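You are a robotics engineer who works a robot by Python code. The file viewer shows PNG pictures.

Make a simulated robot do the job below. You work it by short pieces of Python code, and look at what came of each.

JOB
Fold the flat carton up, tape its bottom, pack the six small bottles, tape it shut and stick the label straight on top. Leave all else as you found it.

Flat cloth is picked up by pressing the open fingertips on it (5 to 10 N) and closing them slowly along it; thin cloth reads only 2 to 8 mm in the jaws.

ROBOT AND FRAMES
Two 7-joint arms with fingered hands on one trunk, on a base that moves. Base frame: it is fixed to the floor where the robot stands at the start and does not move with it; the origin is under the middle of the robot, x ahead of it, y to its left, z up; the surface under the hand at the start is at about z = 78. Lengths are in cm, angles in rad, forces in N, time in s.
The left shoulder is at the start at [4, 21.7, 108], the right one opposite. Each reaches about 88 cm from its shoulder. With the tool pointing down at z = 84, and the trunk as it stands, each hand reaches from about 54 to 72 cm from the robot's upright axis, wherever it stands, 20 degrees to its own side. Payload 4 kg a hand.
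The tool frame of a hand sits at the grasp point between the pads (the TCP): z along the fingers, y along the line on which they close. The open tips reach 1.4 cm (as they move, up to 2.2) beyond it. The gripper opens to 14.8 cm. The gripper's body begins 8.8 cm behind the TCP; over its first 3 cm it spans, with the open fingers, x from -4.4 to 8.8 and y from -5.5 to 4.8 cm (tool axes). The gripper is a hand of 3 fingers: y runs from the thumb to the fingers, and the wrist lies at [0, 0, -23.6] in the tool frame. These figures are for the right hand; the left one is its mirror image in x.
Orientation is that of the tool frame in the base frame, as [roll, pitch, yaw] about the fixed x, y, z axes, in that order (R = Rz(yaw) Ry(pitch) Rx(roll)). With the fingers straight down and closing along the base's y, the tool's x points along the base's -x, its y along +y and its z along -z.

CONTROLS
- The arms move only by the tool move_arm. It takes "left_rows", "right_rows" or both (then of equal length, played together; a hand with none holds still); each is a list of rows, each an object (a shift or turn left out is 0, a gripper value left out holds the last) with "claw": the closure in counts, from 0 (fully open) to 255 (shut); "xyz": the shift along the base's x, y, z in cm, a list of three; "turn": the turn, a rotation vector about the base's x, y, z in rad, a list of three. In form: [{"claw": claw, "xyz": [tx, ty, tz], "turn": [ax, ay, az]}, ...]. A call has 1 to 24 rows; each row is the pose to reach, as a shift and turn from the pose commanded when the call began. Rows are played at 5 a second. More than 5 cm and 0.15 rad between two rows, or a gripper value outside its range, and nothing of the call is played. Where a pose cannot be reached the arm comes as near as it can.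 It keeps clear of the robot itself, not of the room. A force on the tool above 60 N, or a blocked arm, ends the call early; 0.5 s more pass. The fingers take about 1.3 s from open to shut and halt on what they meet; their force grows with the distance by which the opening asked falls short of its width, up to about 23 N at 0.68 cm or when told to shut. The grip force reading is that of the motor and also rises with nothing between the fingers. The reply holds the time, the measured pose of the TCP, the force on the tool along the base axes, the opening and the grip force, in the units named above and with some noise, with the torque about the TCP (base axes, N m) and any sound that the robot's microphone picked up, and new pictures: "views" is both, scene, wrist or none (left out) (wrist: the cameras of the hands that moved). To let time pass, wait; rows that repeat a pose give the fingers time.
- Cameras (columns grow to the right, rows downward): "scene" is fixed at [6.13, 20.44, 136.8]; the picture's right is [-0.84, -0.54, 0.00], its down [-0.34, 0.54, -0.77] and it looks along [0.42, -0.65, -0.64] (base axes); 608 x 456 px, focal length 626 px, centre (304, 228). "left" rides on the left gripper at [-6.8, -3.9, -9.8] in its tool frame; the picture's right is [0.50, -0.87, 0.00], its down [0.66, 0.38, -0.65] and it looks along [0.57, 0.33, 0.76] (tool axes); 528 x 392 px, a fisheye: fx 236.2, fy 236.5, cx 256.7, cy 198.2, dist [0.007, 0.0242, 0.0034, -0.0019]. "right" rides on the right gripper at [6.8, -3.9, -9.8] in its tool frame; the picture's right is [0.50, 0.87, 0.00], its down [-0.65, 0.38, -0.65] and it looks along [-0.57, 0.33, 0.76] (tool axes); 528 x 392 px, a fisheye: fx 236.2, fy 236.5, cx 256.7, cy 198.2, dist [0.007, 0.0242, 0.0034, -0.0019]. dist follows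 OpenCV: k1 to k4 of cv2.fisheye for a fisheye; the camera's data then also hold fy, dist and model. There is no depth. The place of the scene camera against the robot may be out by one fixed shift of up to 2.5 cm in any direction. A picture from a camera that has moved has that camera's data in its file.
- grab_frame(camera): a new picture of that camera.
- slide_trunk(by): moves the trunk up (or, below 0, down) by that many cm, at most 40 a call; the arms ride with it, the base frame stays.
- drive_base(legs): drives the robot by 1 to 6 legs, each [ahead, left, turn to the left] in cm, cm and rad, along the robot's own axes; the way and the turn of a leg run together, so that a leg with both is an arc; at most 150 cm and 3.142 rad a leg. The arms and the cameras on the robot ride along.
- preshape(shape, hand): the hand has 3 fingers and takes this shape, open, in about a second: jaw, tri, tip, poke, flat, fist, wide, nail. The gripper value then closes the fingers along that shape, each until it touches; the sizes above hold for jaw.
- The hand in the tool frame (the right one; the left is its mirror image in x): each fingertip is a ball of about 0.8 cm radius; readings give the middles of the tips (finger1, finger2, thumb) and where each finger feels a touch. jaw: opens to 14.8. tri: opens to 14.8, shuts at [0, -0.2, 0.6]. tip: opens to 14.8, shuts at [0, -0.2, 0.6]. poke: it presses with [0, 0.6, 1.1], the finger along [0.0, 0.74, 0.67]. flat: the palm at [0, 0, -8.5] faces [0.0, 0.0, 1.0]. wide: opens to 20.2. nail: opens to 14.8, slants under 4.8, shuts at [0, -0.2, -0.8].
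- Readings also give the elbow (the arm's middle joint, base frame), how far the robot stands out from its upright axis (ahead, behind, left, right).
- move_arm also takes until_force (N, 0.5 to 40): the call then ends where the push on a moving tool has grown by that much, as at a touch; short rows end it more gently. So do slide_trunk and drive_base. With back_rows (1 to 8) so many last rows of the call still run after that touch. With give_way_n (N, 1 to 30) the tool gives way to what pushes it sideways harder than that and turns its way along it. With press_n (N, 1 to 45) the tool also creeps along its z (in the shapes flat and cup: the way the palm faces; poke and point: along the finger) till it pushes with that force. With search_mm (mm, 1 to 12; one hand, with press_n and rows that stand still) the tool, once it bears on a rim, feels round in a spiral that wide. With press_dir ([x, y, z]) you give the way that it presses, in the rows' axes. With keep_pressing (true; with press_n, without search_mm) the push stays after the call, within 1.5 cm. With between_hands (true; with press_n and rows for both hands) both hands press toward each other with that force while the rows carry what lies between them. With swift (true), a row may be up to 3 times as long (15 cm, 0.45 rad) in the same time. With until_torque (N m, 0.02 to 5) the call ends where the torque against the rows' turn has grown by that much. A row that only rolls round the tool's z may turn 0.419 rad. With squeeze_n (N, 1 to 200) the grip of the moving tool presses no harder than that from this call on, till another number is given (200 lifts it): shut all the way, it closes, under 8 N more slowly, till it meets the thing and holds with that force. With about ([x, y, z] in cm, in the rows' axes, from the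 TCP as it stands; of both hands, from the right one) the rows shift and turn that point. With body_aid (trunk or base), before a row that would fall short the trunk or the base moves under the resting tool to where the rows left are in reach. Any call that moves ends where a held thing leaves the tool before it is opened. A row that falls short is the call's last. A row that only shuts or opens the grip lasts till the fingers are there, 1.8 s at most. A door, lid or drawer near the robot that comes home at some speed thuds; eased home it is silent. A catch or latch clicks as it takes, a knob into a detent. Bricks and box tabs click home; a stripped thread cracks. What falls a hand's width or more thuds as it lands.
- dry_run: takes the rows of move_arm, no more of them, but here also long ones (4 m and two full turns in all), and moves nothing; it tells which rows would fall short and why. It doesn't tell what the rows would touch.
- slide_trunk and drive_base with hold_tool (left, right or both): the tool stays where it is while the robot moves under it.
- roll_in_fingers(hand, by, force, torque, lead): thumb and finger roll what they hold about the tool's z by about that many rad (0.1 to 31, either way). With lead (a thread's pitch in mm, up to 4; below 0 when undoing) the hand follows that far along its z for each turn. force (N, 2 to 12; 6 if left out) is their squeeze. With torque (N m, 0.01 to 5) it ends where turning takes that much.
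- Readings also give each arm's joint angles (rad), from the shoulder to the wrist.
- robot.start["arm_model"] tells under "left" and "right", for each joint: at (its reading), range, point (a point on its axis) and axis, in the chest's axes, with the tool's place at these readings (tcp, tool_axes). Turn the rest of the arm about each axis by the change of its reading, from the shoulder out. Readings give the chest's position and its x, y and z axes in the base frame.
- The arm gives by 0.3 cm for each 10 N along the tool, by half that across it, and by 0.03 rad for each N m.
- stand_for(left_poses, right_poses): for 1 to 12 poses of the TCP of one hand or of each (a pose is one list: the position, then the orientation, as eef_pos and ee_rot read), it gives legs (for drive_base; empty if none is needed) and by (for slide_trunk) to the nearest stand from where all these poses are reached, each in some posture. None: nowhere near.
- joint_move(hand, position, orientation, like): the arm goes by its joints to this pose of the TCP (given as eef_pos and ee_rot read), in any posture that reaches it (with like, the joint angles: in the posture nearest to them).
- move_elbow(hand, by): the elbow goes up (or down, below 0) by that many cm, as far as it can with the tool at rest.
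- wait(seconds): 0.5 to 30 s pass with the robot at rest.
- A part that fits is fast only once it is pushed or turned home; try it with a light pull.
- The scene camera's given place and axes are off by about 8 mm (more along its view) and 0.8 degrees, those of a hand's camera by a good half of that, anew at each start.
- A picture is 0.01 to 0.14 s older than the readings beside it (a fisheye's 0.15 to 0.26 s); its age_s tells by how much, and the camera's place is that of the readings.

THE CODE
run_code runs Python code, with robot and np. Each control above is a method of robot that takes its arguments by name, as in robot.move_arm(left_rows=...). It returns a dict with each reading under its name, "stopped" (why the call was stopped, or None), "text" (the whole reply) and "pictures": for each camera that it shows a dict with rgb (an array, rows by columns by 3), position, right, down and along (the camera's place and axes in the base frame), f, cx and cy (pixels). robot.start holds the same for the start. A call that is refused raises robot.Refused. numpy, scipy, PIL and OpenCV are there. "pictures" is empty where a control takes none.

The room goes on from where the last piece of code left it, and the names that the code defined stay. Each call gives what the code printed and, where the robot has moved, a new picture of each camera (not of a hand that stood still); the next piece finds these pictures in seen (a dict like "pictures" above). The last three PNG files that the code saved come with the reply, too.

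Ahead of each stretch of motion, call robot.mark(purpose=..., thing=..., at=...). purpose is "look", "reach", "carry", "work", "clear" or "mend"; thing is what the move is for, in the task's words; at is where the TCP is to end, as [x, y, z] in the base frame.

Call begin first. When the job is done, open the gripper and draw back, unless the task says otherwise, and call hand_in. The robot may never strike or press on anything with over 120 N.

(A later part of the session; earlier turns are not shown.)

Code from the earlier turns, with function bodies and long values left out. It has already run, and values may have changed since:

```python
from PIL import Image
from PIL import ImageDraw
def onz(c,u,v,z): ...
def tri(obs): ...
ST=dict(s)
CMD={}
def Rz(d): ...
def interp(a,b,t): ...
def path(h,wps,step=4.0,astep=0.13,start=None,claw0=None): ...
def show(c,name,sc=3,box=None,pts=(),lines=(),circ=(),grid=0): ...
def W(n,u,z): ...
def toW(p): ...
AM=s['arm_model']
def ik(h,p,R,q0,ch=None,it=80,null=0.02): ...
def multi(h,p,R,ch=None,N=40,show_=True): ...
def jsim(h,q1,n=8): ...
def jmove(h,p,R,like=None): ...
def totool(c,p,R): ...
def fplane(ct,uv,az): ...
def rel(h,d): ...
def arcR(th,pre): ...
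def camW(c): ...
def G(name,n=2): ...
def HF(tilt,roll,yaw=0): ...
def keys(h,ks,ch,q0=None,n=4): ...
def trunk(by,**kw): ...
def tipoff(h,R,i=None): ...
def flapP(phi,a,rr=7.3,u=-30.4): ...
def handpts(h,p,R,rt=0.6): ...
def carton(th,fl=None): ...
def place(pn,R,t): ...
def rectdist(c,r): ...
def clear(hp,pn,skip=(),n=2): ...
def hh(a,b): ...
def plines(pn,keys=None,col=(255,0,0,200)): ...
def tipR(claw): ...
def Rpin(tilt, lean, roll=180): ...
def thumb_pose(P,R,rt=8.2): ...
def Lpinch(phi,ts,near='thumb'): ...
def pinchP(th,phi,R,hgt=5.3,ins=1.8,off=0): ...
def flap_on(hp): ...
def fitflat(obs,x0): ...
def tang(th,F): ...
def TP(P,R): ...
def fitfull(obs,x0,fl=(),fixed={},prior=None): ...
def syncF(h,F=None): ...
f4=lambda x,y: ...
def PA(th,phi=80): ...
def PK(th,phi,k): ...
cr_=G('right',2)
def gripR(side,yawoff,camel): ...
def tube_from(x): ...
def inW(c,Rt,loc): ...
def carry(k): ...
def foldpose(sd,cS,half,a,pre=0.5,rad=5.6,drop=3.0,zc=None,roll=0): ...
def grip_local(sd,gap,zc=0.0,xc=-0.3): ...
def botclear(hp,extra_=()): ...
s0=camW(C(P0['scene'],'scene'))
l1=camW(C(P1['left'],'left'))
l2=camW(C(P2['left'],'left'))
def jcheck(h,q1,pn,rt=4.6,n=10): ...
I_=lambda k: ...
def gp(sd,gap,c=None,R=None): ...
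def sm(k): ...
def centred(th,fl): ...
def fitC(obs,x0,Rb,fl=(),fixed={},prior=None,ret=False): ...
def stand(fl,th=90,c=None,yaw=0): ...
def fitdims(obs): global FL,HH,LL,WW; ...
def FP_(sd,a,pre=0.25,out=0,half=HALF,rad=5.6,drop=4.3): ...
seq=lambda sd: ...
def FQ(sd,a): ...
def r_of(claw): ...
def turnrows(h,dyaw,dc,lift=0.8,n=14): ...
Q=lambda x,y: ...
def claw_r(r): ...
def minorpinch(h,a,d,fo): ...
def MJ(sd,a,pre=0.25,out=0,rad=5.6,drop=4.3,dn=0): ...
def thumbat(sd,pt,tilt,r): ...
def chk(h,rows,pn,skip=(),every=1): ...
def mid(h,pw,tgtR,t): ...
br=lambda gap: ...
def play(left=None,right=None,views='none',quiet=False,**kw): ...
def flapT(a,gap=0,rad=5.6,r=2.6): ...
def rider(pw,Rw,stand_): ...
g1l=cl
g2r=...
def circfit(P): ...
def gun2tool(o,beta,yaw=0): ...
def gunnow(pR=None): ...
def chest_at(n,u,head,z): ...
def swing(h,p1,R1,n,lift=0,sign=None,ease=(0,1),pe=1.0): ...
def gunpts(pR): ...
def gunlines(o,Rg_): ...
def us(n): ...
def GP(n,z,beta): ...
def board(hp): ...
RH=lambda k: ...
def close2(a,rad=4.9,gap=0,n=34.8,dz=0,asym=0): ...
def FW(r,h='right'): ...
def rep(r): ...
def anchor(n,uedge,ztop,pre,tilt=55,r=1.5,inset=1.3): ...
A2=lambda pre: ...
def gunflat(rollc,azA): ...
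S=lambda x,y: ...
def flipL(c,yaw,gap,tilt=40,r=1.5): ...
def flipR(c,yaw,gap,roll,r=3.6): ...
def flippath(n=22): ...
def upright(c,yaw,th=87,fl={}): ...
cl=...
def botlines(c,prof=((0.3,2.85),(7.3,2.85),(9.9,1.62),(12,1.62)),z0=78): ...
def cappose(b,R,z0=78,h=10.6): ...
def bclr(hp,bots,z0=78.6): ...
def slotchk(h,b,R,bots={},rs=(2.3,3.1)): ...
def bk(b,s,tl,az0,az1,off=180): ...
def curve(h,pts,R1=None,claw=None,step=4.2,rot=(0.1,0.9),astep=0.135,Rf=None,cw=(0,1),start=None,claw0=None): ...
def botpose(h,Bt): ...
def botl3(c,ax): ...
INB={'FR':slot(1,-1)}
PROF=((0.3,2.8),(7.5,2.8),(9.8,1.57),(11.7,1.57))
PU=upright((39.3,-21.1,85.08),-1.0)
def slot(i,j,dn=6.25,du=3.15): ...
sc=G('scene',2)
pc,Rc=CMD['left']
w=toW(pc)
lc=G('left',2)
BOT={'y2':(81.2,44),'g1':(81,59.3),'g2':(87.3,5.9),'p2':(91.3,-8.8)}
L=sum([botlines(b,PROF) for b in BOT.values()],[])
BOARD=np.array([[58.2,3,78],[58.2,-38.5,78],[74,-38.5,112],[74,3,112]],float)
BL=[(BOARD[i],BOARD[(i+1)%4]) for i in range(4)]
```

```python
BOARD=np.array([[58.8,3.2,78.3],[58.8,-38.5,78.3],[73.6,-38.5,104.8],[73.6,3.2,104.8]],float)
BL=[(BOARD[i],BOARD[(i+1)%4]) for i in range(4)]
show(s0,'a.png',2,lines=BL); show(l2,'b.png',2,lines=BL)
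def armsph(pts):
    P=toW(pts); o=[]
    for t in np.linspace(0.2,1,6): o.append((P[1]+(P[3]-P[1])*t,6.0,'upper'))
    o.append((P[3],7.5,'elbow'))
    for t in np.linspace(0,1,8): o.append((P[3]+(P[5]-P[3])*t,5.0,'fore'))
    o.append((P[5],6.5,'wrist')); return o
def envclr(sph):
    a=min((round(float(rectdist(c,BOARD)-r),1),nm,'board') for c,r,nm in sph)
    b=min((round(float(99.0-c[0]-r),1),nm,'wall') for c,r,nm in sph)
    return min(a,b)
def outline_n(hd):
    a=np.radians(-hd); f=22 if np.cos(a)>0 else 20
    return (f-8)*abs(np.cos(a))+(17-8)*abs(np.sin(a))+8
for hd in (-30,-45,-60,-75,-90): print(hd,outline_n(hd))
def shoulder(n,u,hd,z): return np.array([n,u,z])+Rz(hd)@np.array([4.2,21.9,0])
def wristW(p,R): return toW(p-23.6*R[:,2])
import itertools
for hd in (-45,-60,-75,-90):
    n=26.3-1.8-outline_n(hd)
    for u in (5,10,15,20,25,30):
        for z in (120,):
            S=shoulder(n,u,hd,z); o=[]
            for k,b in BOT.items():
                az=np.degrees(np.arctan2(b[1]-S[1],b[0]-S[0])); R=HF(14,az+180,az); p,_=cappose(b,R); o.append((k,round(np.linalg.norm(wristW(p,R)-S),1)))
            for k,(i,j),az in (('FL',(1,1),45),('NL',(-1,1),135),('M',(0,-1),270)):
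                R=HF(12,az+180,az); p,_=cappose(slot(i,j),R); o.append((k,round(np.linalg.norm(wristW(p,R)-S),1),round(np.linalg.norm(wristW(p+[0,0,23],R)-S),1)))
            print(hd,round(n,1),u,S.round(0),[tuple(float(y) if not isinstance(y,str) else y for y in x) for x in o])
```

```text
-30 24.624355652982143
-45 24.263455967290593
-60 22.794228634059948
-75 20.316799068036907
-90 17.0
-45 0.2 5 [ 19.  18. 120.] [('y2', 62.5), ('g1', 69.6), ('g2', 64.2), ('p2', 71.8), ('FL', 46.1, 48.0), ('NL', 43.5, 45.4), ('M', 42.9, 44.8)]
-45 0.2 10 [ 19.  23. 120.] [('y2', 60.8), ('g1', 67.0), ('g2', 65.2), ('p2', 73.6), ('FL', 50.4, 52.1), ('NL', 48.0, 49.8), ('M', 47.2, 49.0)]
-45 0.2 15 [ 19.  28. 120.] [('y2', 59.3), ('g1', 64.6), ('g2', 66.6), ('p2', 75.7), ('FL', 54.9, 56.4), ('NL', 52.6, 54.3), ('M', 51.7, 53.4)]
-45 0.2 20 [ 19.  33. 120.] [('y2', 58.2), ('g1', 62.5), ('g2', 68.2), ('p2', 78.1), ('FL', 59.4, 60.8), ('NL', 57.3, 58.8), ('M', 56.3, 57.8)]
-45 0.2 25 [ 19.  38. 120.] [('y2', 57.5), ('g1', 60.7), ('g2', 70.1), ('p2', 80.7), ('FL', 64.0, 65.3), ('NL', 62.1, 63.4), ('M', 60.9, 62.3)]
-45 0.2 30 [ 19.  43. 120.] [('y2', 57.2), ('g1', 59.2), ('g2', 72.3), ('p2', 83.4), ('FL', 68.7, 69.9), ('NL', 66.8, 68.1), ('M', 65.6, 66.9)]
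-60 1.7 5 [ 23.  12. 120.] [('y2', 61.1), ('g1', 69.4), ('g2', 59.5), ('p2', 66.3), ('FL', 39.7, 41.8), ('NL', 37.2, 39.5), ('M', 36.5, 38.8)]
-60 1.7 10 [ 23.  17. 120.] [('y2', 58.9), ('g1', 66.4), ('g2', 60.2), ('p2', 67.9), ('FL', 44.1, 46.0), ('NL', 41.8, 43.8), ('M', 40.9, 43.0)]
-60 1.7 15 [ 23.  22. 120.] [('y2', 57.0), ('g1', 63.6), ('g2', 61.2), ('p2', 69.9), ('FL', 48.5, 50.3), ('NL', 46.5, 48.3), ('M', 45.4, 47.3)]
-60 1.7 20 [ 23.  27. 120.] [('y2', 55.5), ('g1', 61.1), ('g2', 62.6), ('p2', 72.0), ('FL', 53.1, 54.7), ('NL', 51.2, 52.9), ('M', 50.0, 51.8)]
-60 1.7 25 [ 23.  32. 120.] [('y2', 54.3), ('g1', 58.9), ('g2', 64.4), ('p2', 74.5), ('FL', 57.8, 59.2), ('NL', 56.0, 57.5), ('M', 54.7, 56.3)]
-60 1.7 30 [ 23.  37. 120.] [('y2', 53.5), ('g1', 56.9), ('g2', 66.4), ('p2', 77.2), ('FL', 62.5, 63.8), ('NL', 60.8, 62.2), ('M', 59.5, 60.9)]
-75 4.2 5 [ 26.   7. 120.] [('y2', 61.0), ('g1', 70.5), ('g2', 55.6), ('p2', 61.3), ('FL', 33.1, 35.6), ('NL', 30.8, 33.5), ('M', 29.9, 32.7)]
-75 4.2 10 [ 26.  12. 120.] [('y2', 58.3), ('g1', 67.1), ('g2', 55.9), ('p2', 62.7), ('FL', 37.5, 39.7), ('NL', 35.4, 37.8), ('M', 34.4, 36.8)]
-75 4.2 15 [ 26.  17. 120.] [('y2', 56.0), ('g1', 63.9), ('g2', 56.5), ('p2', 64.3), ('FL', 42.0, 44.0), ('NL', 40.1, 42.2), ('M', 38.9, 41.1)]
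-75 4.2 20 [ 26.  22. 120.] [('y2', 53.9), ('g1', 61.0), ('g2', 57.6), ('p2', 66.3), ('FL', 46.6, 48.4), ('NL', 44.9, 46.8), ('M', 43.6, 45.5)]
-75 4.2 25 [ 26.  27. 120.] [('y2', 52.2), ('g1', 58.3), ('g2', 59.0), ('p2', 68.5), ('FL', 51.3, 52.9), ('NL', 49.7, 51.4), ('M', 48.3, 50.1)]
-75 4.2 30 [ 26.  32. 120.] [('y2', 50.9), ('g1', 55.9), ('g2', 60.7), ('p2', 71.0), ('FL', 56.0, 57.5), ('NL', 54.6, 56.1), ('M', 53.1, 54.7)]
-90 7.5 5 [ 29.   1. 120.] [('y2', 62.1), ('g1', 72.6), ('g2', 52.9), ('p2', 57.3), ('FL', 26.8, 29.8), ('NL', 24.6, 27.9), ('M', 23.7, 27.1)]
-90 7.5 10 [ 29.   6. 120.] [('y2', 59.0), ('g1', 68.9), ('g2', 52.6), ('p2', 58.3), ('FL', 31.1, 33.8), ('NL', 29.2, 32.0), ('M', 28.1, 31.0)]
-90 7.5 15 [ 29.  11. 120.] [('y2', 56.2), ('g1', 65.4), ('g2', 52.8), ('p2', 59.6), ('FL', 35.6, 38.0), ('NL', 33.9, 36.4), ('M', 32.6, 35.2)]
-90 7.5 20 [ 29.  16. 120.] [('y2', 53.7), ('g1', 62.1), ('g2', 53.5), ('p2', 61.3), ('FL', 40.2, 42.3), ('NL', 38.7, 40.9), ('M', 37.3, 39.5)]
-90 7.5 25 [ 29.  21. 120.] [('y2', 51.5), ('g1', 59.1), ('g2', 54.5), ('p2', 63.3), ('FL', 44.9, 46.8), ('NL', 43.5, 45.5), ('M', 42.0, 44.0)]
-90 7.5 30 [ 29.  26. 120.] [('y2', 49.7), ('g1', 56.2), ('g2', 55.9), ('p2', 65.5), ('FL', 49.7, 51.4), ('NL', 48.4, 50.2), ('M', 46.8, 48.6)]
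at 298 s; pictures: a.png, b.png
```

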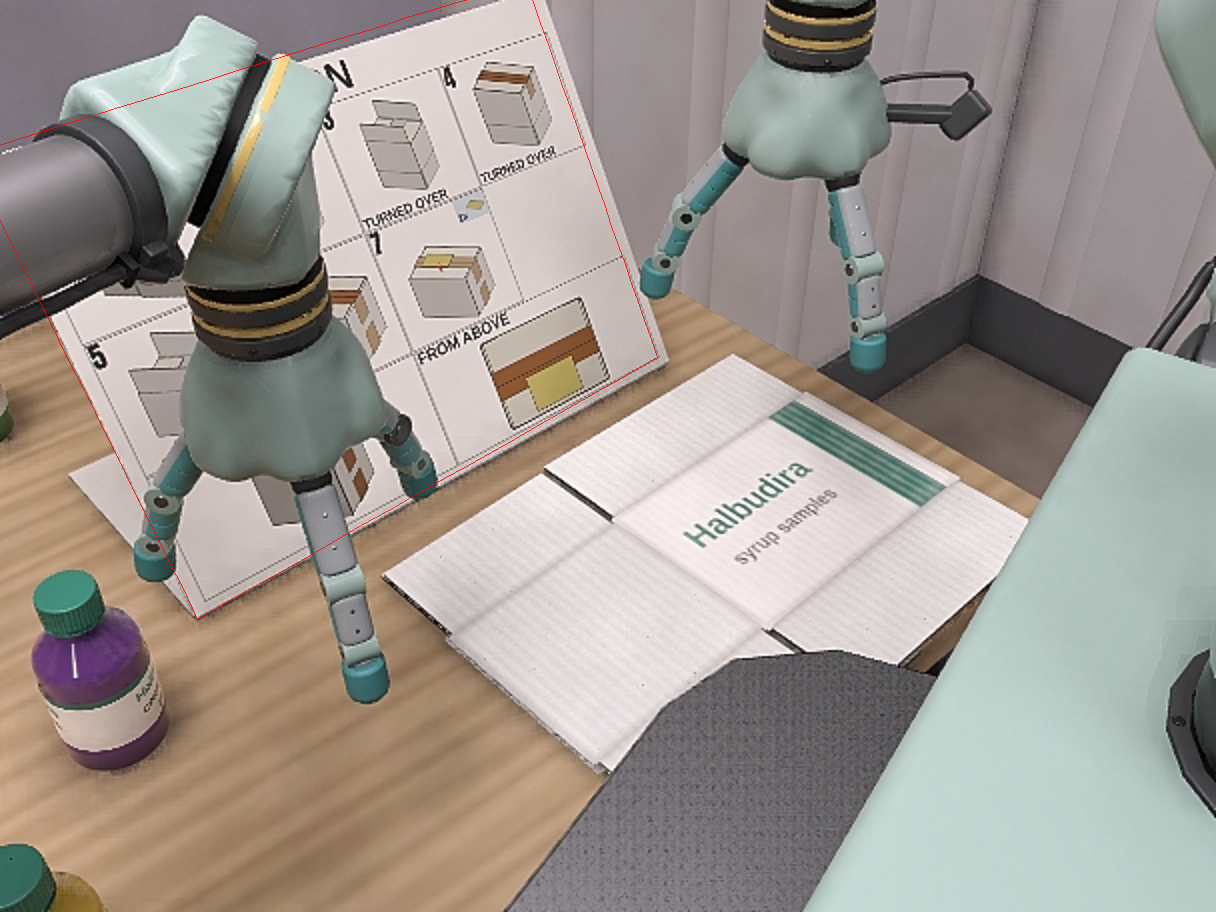

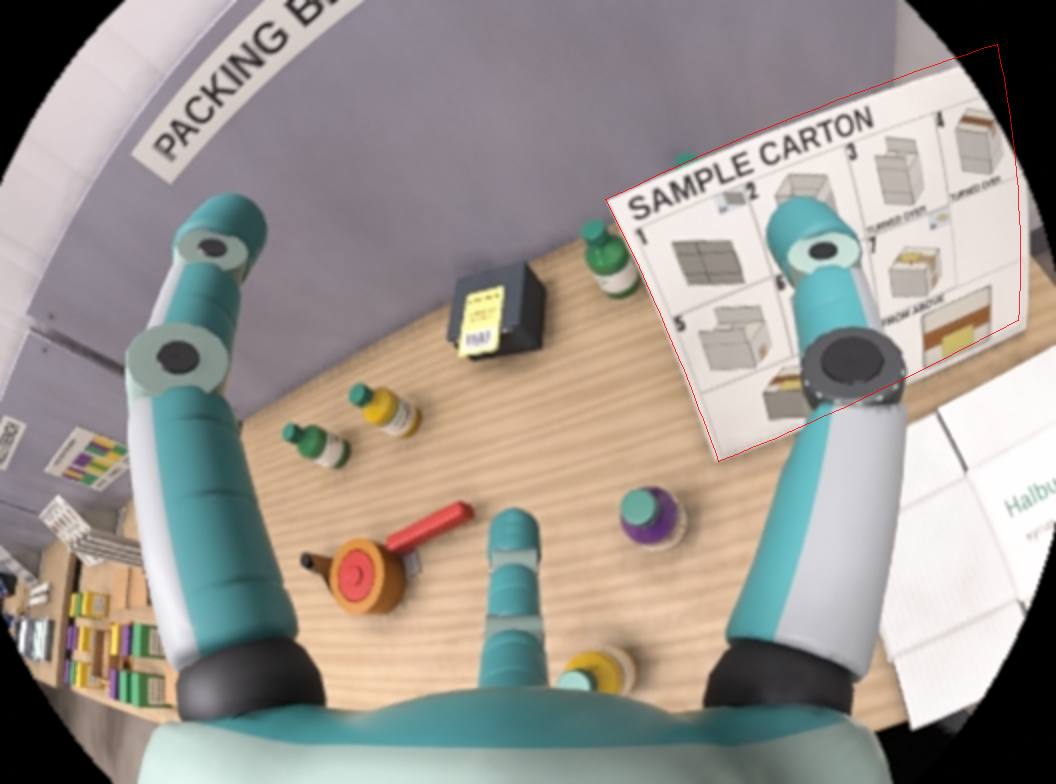

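```python
rc=G('right',3); sc=G('scene',3)
show(rc,'a.png',2.4,grid=50); show(sc,'b.png',5,box=(300,300,560,456),grid=20)
print(rc['position'],rc['along'])
print(onz(s0,370,428,0),onz(sc,378,430,0),onz(sc,378,430,5))
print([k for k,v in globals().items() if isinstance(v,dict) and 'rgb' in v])
print(ST['stands out'])
```

```text
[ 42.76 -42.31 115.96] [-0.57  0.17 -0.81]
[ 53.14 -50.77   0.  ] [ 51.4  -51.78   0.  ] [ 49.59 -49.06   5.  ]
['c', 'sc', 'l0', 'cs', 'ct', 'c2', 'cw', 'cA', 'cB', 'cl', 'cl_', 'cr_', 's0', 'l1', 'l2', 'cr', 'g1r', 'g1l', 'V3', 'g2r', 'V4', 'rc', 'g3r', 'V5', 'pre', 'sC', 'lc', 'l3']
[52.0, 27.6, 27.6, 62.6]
at 298 s; pictures: a.png, b.png
```

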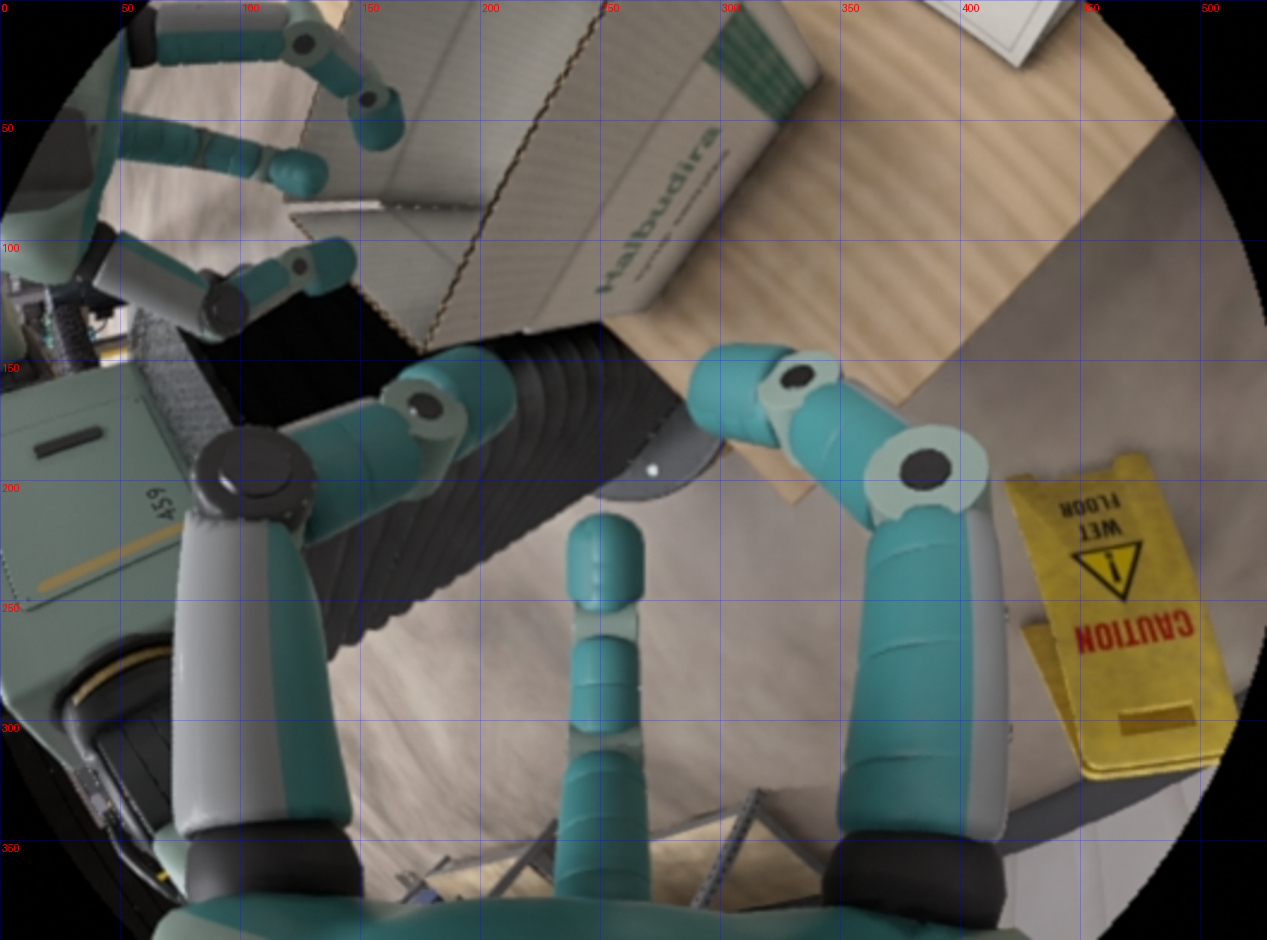

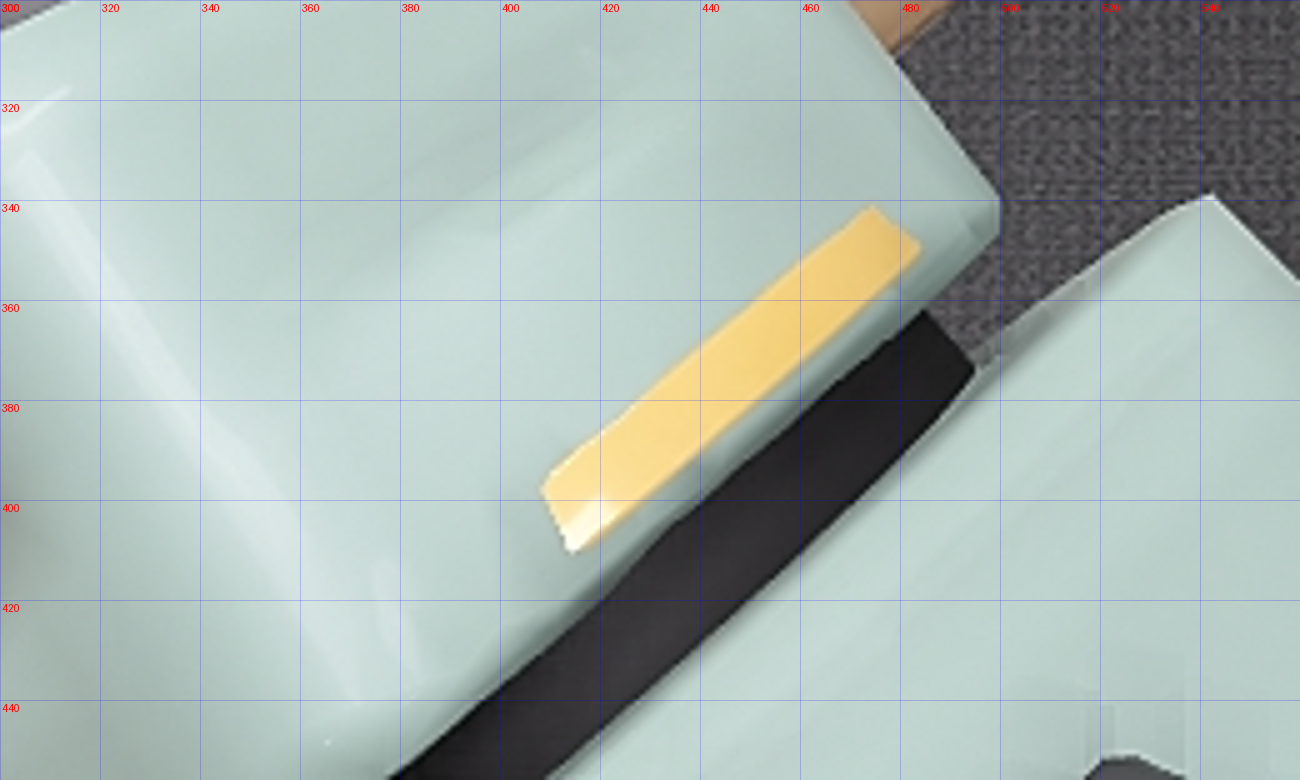

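```python
names=['l0','cl','cl_','cr_','cr','g1l','g2r','g3r','pre','cA','cB','c2']
ims=[]
for nm in names:
    c=globals()[nm]; print(nm,np.round(c['position'],0),np.round(c['along'],2),c['rgb'].shape)
    im=Image.fromarray((255*(c['rgb']/255.)**0.7).astype(np.uint8)).resize((528,392)); ImageDraw.Draw(im).text((5,5),nm,fill=(255,0,0)); ims.append(im)
for k,f in ((0,'a.png'),(6,'b.png')):
    I=Image.new('RGB',(528*3,392*2))
    for i,im in enumerate(ims[k:k+6]): I.paste(im,((i%3)*528,(i//3)*392))
    I.save(f)
print('shelf',onz(rc,315,330,0),onz(rc,315,330,10),onz(rc,231,342,0))
```

```text
l0 [ 53.  -1. 101.] [-0.63  0.19 -0.75] (392, 528, 3)
cl [ 45.  14. 113.] [-0.59 -0.12 -0.8 ] (392, 528, 3)
cl_ [ 23.  -1. 115.] [ 0.42  0.03 -0.91] (392, 528, 3)
cr_ [ 21. -18.  85.] [ 0.34  0.62 -0.71] (392, 528, 3)
cr [ 43. -42. 116.] [-0.57  0.17 -0.81] (392, 528, 3)
g1l [ 48.  73. 121.] [-0.63  0.17 -0.75] (392, 528, 3)
g2r [ 67.  33. 101.] [-0.4   0.51 -0.76] (392, 528, 3)
g3r [64. 48. 98.] [-0.53  0.37 -0.76] (392, 528, 3)
pre [64. 47. 90.] [-0.54  0.37 -0.76] (392, 528, 3)
cA [  2.  23. 137.] [ 0.55 -0.54 -0.64] (456, 608, 3)
cB [  2.  23. 137.] [ 0.55 -0.54 -0.64] (456, 608, 3)
c2 [ 45. -12.  89.] [-0.62 -0.17 -0.77] (392, 528, 3)
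shelf [ -87.71 -114.47    0.  ] [ -76.46 -108.25   10.  ] [-196.4   -91.13    0.  ]
at 298 s; pictures: a.png, b.png
```

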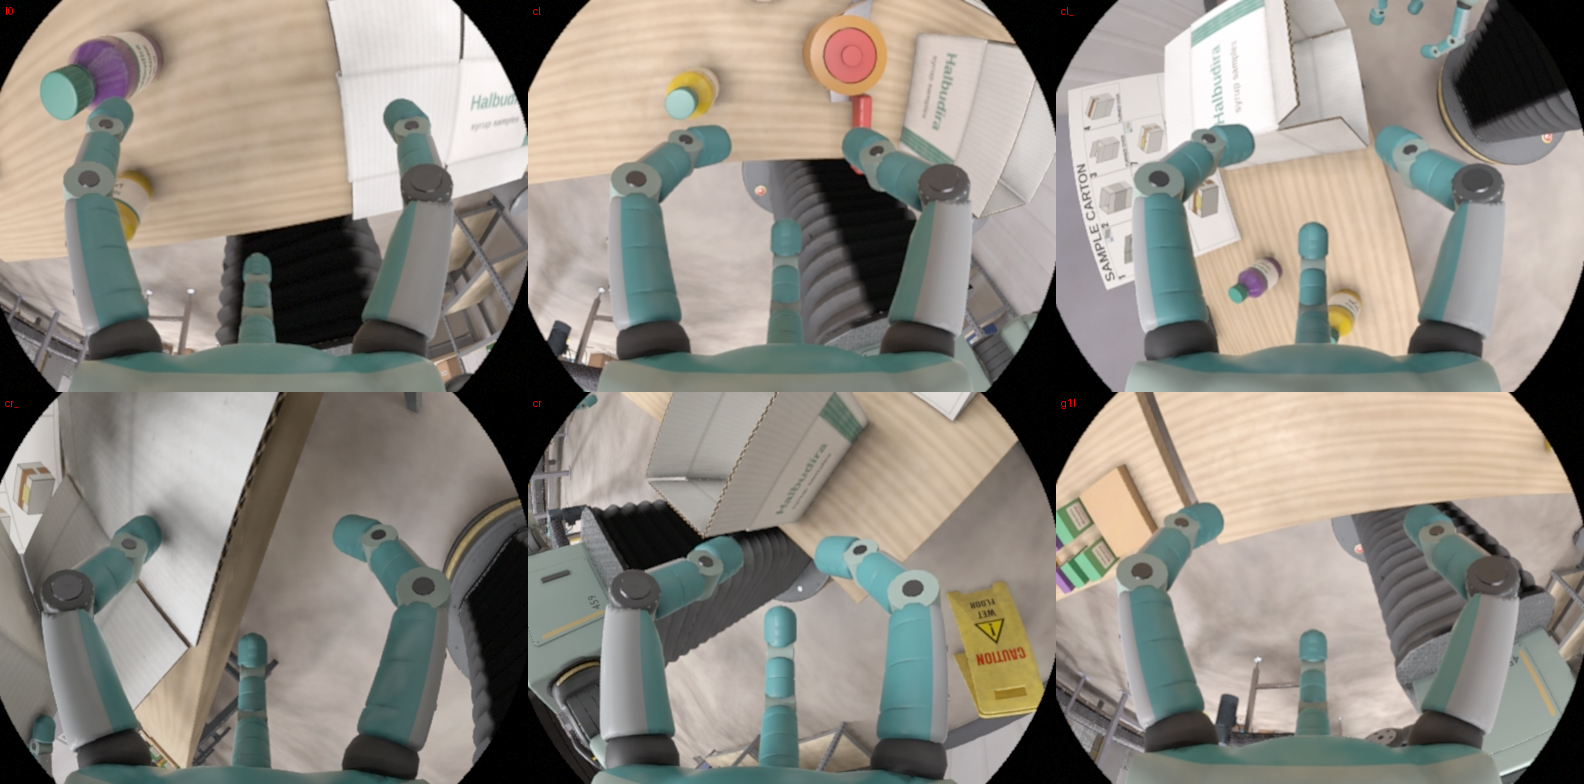

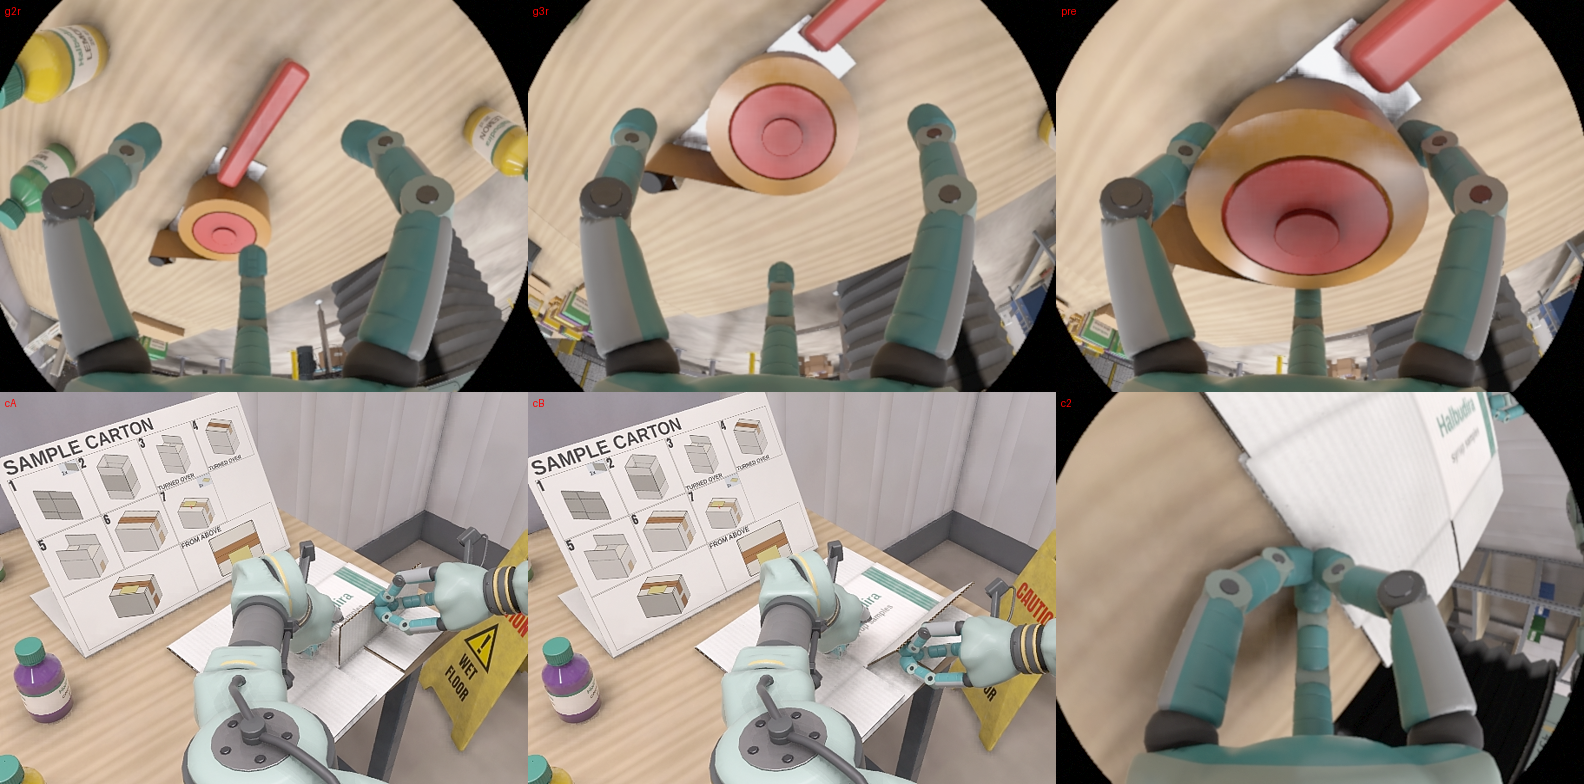

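```python
print(tri([(cl,75,290),(g1l,202,268),(g2r,319,303)]))
print(onz(cr_,412,15,0), onz(cr_,232,275,0))
def ksol(h,ks,ch,q0,n=5,verbose=True):
    q=np.array(q0); prev=None; rg=np.array(AM[h]['range']); worst=9
    for nm,p,R in ks:
        if prev is not None:
            for t in np.linspace(0,1,n+1)[1:-1]:
                a=interp(prev,(p,R),t); q,ep,er,pts=ik(h,a[0],a[1],q,ch,60)
        q,ep,er,pts=ik(h,p,R,q,ch,200); prev=(p,R); mg=np.minimum(q-rg[:,0],rg[:,1]-q)
        if verbose: print('%-8s'%nm,q,'err %.1f %.2f'%(ep,er),'mg %.2f j%d'%(mg.min(),mg.argmin()+1),'elb',toW(pts[3]).round(0),envclr(armsph(pts)),envclr(handpts(h,p,R,3.5)))
    return q
def pk(nm,b,tl,az,off=180,z0=78):
    R=HF(tl,az+off,az); p,_=cappose(b,R,z0); return (nm,p,R)
def upk(k,dz): return (k[0]+'^',k[1]+[0,0,dz],k[2])
q0=ST['left_joint angles']
for st,z in (((7.3,19,-90),118),((5.8,19,-82),118)):
    ch=chest_at(*st,z); print(st,z)
    for k in (pk('y2',BOT['y2'],12,20),pk('g1',BOT['g1'],14,35),pk('g2',BOT['g2'],12,-10),pk('p2',BOT['p2'],14,-20)):
        print(k[0]); multi('left',k[1],k[2],ch,N=14)
```

```text
(array([-129.93,  176.43,   -1.4 ]), [0.9, 0.9, 0.4])
[ 31.72 -42.13   0.  ] [ 61.83 131.55   0.  ]
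(7.3, 19, -90) 118
y2
   [ 1.51  1.55  1.83  1.3  -1.01 -1.5   2.6 ] margin 0.40 elbowW [ 66.  17. 117.]
   [-0.45  0.85  2.45  1.31  1.82  2.65 -1.44] margin 0.12 elbowW [58. 27. 98.]
   [-0.43  1.6  -2.47  1.3  -1.07 -1.44  2.58] margin 0.10 elbowW [ 66.  17. 118.]
   [-1.1   0.51  1.83  1.31  1.65 -2.12 -1.99] margin 0.05 elbowW [ 50.  42. 105.]
   [-0.35  0.93  2.54  1.3   0.61 -2.55 -2.6 ] margin 0.03 elbowW [ 59.  24. 100.]
   [ 0.75  2.21 -2.54  1.3   0.11  0.61 -0.53] margin 0.02 elbowW [ 60.  31. 131.]
   [ 1.25  2.54 -2.07  1.3  -1.45  0.97  0.28] margin 0.02 elbowW [ 52.  43. 126.]
g1
   [ 2.07  2.09  0.61  0.67  1.69  1.75 -0.97] margin 0.47 elbowW [ 60.  33. 111.]
   [ 1.41  2.06  2.32  0.67  0.81  1.23 -0.82] margin 0.25 elbowW [ 60.  34. 119.]
   [ 2.04  2.46 -0.72  0.67  1.01 -1.93 -2.48] margin 0.11 elbowW [ 54.  40. 108.]
   [ 1.43  2.5  -2.26  0.67 -1.23  1.15 -0.11] margin 0.07 elbowW [ 53.  43. 120.]
   [-1.08  0.7   2.51  0.67  2.79  1.95 -0.64] margin 0.06 elbowW [ 54.  39. 107.]
g2
   [ 1.89  0.9   1.84  1.36  1.1   1.13 -1.16] margin 0.72 elbowW [ 60.  -5. 124.]
   [ 1.37  1.98 -1.71  1.36 -1.96  1.33  0.44] margin 0.59 elbowW [ 64.  26. 120.]
   [ 0.16  2.01 -1.33  1.36 -0.87  0.66  0.31] margin 0.56 elbowW [ 64.  16. 131.]
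   [-0.3   2.07 -1.25  1.36 -0.1   0.55 -0.19] margin 0.50 elbowW [ 63.  10. 132.]
   [ 1.64  0.86  1.78  1.36 -1.12 -1.39  2.68] margin 0.32 elbowW [ 59.  -7. 119.]
   [-0.95  2.18 -1.25  1.36 -1.83 -0.85  2.62] margin 0.21 elbowW [ 61.  -1. 128.]
   [ 0.43  0.84  1.4   1.36  1.7   2.67 -1.38] margin 0.19 elbowW [58.  5. 98.]
   [-0.05  0.91  1.29  1.36  1.43 -2.68 -1.82] margin 0.18 elbowW [60. 15. 98.]
p2
   [ 1.29  0.82  1.56  0.88  1.46  1.67 -0.98] margin 0.84 elbowW [ 58.  -7. 112.]
   [ 0.9   1.57 -1.17  0.88 -1.91  1.36  0.16] margin 0.84 elbowW [ 66.  12. 117.]
   [ 0.19  1.22  0.46  0.88  1.39 -1.92 -2.14] margin 0.84 elbowW [ 64.  10. 107.]
   [-0.41  1.69 -0.16  0.88 -1.56  1.18  0.19] margin 0.74 elbowW [ 66.  11. 120.]
   [ 1.8   0.9   2.07  0.88  0.8   1.11 -0.76] margin 0.50 elbowW [ 59.  -6. 121.]
   [ 1.89  1.57 -2.16  0.88 -1.92  1.37  0.16] margin 0.40 elbowW [ 66.  12. 117.]
   [ 2.02  1.57 -2.29  0.88  2.   -1.37 -2.21] margin 0.28 elbowW [ 66.  12. 117.]
   [-1.04  1.57  0.77  0.88  2.   -1.37 -2.21] margin 0.12 elbowW [ 66.  12. 117.]
(5.8, 19, -82) 118
y2
   [-0.8   0.71  1.85  1.33  1.55 -2.42 -1.9 ] margin 0.35 elbowW [ 51.  40. 101.]
   [ 1.51  1.34  1.8   1.33 -0.99 -1.51  2.65] margin 0.35 elbowW [ 65.  17. 117.]
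   [ 0.25  2.01 -2.25  1.33  0.53  0.68 -0.79] margin 0.32 elbowW [ 61.  28. 131.]
   [ 1.08  2.33 -2.04  1.33 -1.28  0.85  0.34] margin 0.24 elbowW [ 53.  43. 128.]
   [ 1.4   2.42 -1.87  1.33  2.   -1.23 -2.11] margin 0.14 elbowW [ 50.  47. 121.]
   [ 2.73  2.31 -1.08  1.33  1.23 -2.72 -2.05] margin 0.14 elbowW [55. 32. 98.]
   [ 1.88  2.48 -1.57  1.33 -2.57  1.85  0.02] margin 0.08 elbowW [ 49.  47. 110.]
   [-1.1   0.67  1.67  1.33  1.68 -2.05 -1.92] margin 0.05 elbowW [ 49.  45. 106.]
g1
   [ 1.52  1.77  1.93  0.8   1.09  1.35 -0.92] margin 0.64 elbowW [ 62.  33. 117.]
   [ 2.42  1.88  0.36  0.8   1.58  1.75 -1.01] margin 0.55 elbowW [ 61.  33. 111.]
   [ 2.28  2.28 -0.71  0.8   2.57  2.07 -0.7 ] margin 0.29 elbowW [ 54.  40. 105.]
   [ 1.3   2.33 -2.29  0.8  -1.08  1.03  0.  ] margin 0.24 elbowW [ 53.  45. 122.]
   [ 2.19  2.34 -0.89  0.8   1.05 -2.03 -2.36] margin 0.23 elbowW [ 53.  42. 106.]
   [ 1.4   2.38 -2.13  0.8   2.37 -1.14 -2.47] margin 0.19 elbowW [ 52.  46. 121.]
   [ 1.46  2.4  -2.02  0.8  -1.57  1.21  0.06] margin 0.16 elbowW [ 51.  46. 119.]
   [ 1.19  2.24 -2.52  0.8  -0.64  0.93 -0.13] margin 0.05 elbowW [ 55.  43. 124.]
g2
   [ 1.08  0.69  1.44  1.26  1.5   2.06 -1.27] margin 0.80 elbowW [ 57.  -2. 106.]
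   [ 1.65  0.71  1.83  1.26  1.18  1.34 -1.12] margin 0.74 elbowW [ 58.  -4. 119.]
   [ 1.81  1.77 -1.93  1.26  1.86 -1.54 -1.91] margin 0.64 elbowW [ 63.  27. 116.]
   [ 1.93  1.78 -2.    1.26 -2.23  1.58  0.31] margin 0.57 elbowW [ 63.  27. 115.]
   [-0.67  1.27  0.88  1.26  1.73 -1.84 -1.84] margin 0.48 elbowW [ 63.  27. 110.]
   [ 2.17  0.87  2.13  1.26  0.61  0.77 -0.7 ] margin 0.44 elbowW [ 60.   4. 129.]
   [ 0.58  0.8   1.12  1.26  1.85  2.57 -1.18] margin 0.29 elbowW [58.  8. 99.]
   [ 1.96  0.8   2.02  1.26 -1.72 -0.97  2.74] margin 0.27 elbowW [ 59.  -0. 126.]
p2
   [ 1.15  0.79  1.08  0.63  1.87  1.81 -0.75] margin 0.59 elbowW [ 59.  -0. 110.]
   [ 1.49  1.29 -1.77  0.63 -1.86  1.38  0.04] margin 0.59 elbowW [ 64.  10. 116.]
   [ 0.89  1.18 -0.37  0.63  1.42 -1.74 -2.26] margin 0.59 elbowW [ 63.   9. 111.]
   [ 1.04  1.25 -0.83  0.63  1.67 -1.61 -2.25] margin 0.59 elbowW [ 63.  10. 113.]
   [ 0.86  1.03  0.2   0.63  0.98 -1.9  -2.34] margin 0.59 elbowW [ 62.   7. 108.]
   [ 1.69  0.82  2.2   0.63  0.65  1.19 -0.58] margin 0.37 elbowW [ 59.  -1. 119.]
   [ 0.96  1.22 -0.62  0.63 -2.58  1.67 -0.12] margin 0.28 elbowW [ 63.  10. 112.]
   [ 0.9   0.97  0.4   0.63  2.66  1.93 -0.51] margin 0.20 elbowW [ 61.   5. 108.]
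at 298 s; pictures: none, as the robot has not moved
```

```python
def seq(nm,b,tl,az0,s,az1,off=180,via=None):
    k0=pk(nm,b,tl,az0,off); k1=pk('place',s,tl,az1,off,78.6)
    def m(t,z,d=(0,0)): 
        p=k0[1]*(1-t)+k1[1]*t+W(d[0],d[1],0); p[2]=z; a=az0+(az1-az0)*t; return ('via',p,HF(tl,a+off,a))
    return [upk(k0,7),k0,m(0.08,98),m(0.4,110),m(0.7,113),upk(k1,22),k1,upk(k1,13)]
for st,z in (((4.5,22,-80),115),((3.2,23,-70),115)):
    ch=chest_at(*st,z); print('=====',st,z)
    q=ksol('left',[('start',W(45,10,104),HF(12,150,330)),('m',W(65,30,102),HF(12,180,0))],ch,[1.8,1.2,-1.8,1.8,-1.7,1.5,0])
    q=ksol('left',seq('y2',BOT['y2'],12,20,slot(1,1),45),ch,q)
    q=ksol('left',[('m',W(62,25,105),HF(12,220,40))]+seq('g1',BOT['g1'],13,35,slot(-1,1),135,180),ch,q)
```

```text
===== (4.5, 22, -80) 115
start    [ 1.63  1.61 -0.84  2.49 -2.07  2.58  1.  ] err 4.9 0.24 mg 0.02 j4 elb [ 63.  27. 117.] (21.5, 'elbow', 'board') (21.6, 'th2', 'board')
m        [ 1.35  2.55 -1.22  2.19 -2.08  1.88  0.47] err 0.0 0.00 mg 0.02 j2 elb [ 44.  53. 122.] (29.7, 'wrist', 'board') (23.6, 'fa1', 'board')
y2^      [ 1.41  2.38 -1.49  1.37 -2.11  1.69  0.24] err 0.0 0.00 mg 0.19 j2 elb [ 50.  50. 119.] (16.0, 'wrist', 'wall') (12.8, 'th0', 'wall')
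y2       [ 1.45  2.36 -1.71  1.37 -2.01  1.45  0.36] err 0.0 0.00 mg 0.21 j2 elb [ 50.  50. 117.] (16.0, 'wrist', 'wall') (12.8, 'th0', 'wall')
via      [ 1.18  2.42 -1.47  1.59 -1.9   1.52  0.54] err 0.0 0.00 mg 0.15 j2 elb [ 49.  49. 125.] (18.8, 'wrist', 'wall') (15.7, 'th0', 'wall')
via      [ 0.83  2.33 -0.78  2.01 -1.88  1.93  1.16] err 0.0 0.00 mg 0.24 j2 elb [ 52.  42. 132.] (26.7, 'wrist', 'board') (13.8, 'fa1', 'board')
via      [ 0.05  2.19  0.13  1.99 -1.74  2.02  1.79] err 0.0 0.00 mg 0.37 j2 elb [ 56.  25. 137.] (31.5, 'wrist', 'board') (16.1, 'th2', 'board')
place^   [-0.67  2.5   0.72  1.58 -1.6   1.95  2.12] err 0.0 0.00 mg 0.06 j2 elb [ 50.   5. 138.] (32.7, 'elbow', 'board') (25.2, 'th2', 'board')
place    [-1.08  2.43  0.7   1.77 -1.7   1.44  2.58] err 0.0 0.00 mg 0.08 j1 elb [ 53.  -1. 127.] (22.4, 'elbow', 'board') (14.4, 'th2', 'board')
place^   [-0.81  2.45  0.71  1.71 -1.61  1.72  2.34] err 0.0 0.00 mg 0.12 j2 elb [ 52.   3. 134.] (28.4, 'elbow', 'board') (20.8, 'th2', 'board')
m        [ 1.03  2.45 -1.02  2.25 -1.93  1.87  1.4 ] err 0.0 0.00 mg 0.11 j2 elb [ 48.  48. 130.] (27.0, 'wrist', 'board') (18.8, 'fa0', 'board')
g1^      [ 1.35  2.39 -1.63  0.89 -1.89  1.56  0.05] err 0.0 0.00 mg 0.17 j2 elb [ 49.  50. 120.] (16.0, 'wrist', 'wall') (13.6, 'th0', 'wall')
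g1       [ 1.48  2.38 -1.79  0.9  -1.86  1.41  0.13] err 0.0 0.00 mg 0.19 j2 elb [ 50.  50. 117.] (16.0, 'wrist', 'wall') (13.6, 'th0', 'wall')
via      [ 1.16  2.52 -1.64  1.34 -1.78  1.45  0.55] err 0.0 0.00 mg 0.05 j2 elb [ 46.  51. 126.] (19.3, 'wrist', 'wall') (17.8, 'th0', 'wall')
via      [ 1.03  2.46 -0.9   2.1  -2.01  2.25  1.67] err 0.0 0.00 mg 0.10 j2 elb [ 47.  48. 130.] (30.5, 'wrist', 'board') (22.7, 'fa0', 'board')
via      [ 0.15  2.42 -0.08  2.13 -1.23  1.77  2.98] err 0.0 0.00 mg 0.02 j7 elb [ 50.  27. 142.] (33.4, 'wrist', 'board') (22.7, 'fa1', 'board')
place^   [-0.42  2.55 -0.03  1.79 -0.2   1.22  2.98] err 6.7 0.59 mg 0.02 j2 elb [ 50.  11. 141.] (24.3, 'wrist', 'board') (34.6, 'fa0', 'board')
place    [-0.87  2.55 -0.09  1.95  0.28  0.61  2.98] err 7.7 0.54 mg 0.02 j2 elb [ 52.   1. 132.] (14.0, 'wrist', 'board') (23.9, 'fa0', 'board')
place^   [-0.57  2.55 -0.08  1.91  0.01  0.93  2.98] err 6.0 0.57 mg 0.02 j2 elb [ 50.   7. 139.] (19.2, 'wrist', 'board') (30.2, 'fa0', 'board')
===== (3.2, 23, -70) 115
start    [ 2.24  1.37 -1.68  2.49 -2.05  2.28  1.11] err 2.7 0.12 mg 0.02 j4 elb [ 61.  31. 121.] (27.0, 'elbow', 'board') (21.6, 'th2', 'board')
m        [ 1.23  2.24 -1.11  2.16 -2.08  1.86  0.6 ] err 0.0 0.00 mg 0.33 j2 elb [ 47.  55. 123.] (29.7, 'wrist', 'board') (23.6, 'fa1', 'board')
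y2^      [ 1.27  2.12 -1.4   1.37 -2.05  1.64  0.36] err 0.0 0.00 mg 0.44 j2 elb [ 51.  53. 120.] (16.0, 'wrist', 'wall') (12.8, 'th0', 'wall')
y2       [ 1.3   2.09 -1.63  1.38 -1.94  1.39  0.49] err 0.0 0.00 mg 0.47 j2 elb [ 51.  52. 119.] (16.0, 'wrist', 'wall') (12.8, 'th0', 'wall')
via      [ 1.03  2.16 -1.29  1.58 -1.92  1.55  0.62] err 0.0 0.00 mg 0.40 j2 elb [ 50.  52. 125.] (18.8, 'wrist', 'wall') (15.7, 'th0', 'wall')
via      [ 0.48  2.11 -0.39  1.91 -1.92  1.97  1.2 ] err 0.0 0.00 mg 0.45 j2 elb [ 53.  43. 132.] (26.7, 'wrist', 'board') (13.8, 'fa1', 'board')
via      [-0.34  2.31  0.46  1.82 -1.67  1.92  1.75] err 0.0 0.00 mg 0.26 j2 elb [ 54.  25. 138.] (31.5, 'wrist', 'board') (16.1, 'th2', 'board')
place^   [-0.95  2.55  1.09  1.33 -1.87  2.18  1.94] err 3.9 0.10 mg 0.02 j2 elb [ 52.   8. 132.] (28.1, 'elbow', 'board') (25.2, 'th2', 'board')
place    [-1.13  2.55  0.82  1.54 -1.66  1.48  2.42] err 4.8 0.13 mg 0.02 j1 elb [ 53.   5. 127.] (22.6, 'wrist', 'board') (14.4, 'th2', 'board')
place^   [-1.05  2.55  1.01  1.47 -1.77  1.9   2.17] err 2.6 0.07 mg 0.02 j2 elb [ 52.   6. 129.] (25.3, 'elbow', 'board') (20.8, 'th2', 'board')
m        [-1.13  1.17  2.17  2.22 -2.79  2.84  0.81] err 9.3 0.58 mg 0.02 j1 elb [ 54.  49. 111.] (37.7, 'elbow', 'wall') (18.8, 'fa0', 'board')
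g1^      [-1.13  1.01  1.87  1.01 -2.84  2.15 -0.18] err 4.3 0.20 mg 0.02 j1 elb [ 50.  52. 109.] (16.2, 'wrist', 'wall') (13.6, 'th0', 'wall')
g1       [-1.13  0.96  1.63  1.01 -2.74  1.93 -0.03] err 1.0 0.03 mg 0.02 j1 elb [ 49.  53. 107.] (15.9, 'wrist', 'wall') (13.6, 'th0', 'wall')
via      [-1.13  0.93  1.83  1.39 -2.84  2.36  0.13] err 4.8 0.25 mg 0.02 j1 elb [ 48.  54. 107.] (19.8, 'wrist', 'wall') (17.8, 'th0', 'wall')
via      [-1.13  1.03  2.41  2.09 -2.64  2.84  1.28] err 8.5 0.87 mg 0.02 j1 elb [ 50.  53. 110.] (39.7, 'wrist', 'wall') (22.7, 'fa0', 'board')
via      [-0.59  2.07  1.01  1.97 -1.81  2.41  2.98] err 0.0 0.00 mg 0.02 j7 elb [ 58.  26. 130.] (29.8, 'elbow', 'board') (22.7, 'fa1', 'board')
place^   [-1.13  2.55  1.92  1.46 -2.61  2.84  2.98] err 13.5 0.47 mg 0.02 j1 elb [ 52.   6. 130.] (25.5, 'elbow', 'board') (34.6, 'fa0', 'board')
place    [-1.13  2.55  1.95  1.98 -2.84  2.84  2.98] err 32.5 1.01 mg 0.02 j1 elb [ 52.   6. 130.] (25.6, 'elbow', 'board') (23.9, 'fa0', 'board')
place^   [-1.13  2.55  1.98  1.69 -2.75  2.84  2.98] err 21.9 0.74 mg 0.02 j1 elb [ 52.   6. 130.] (25.6, 'elbow', 'board') (30.2, 'fa0', 'board')
at 298 s; pictures: none, as the robot has not moved
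```

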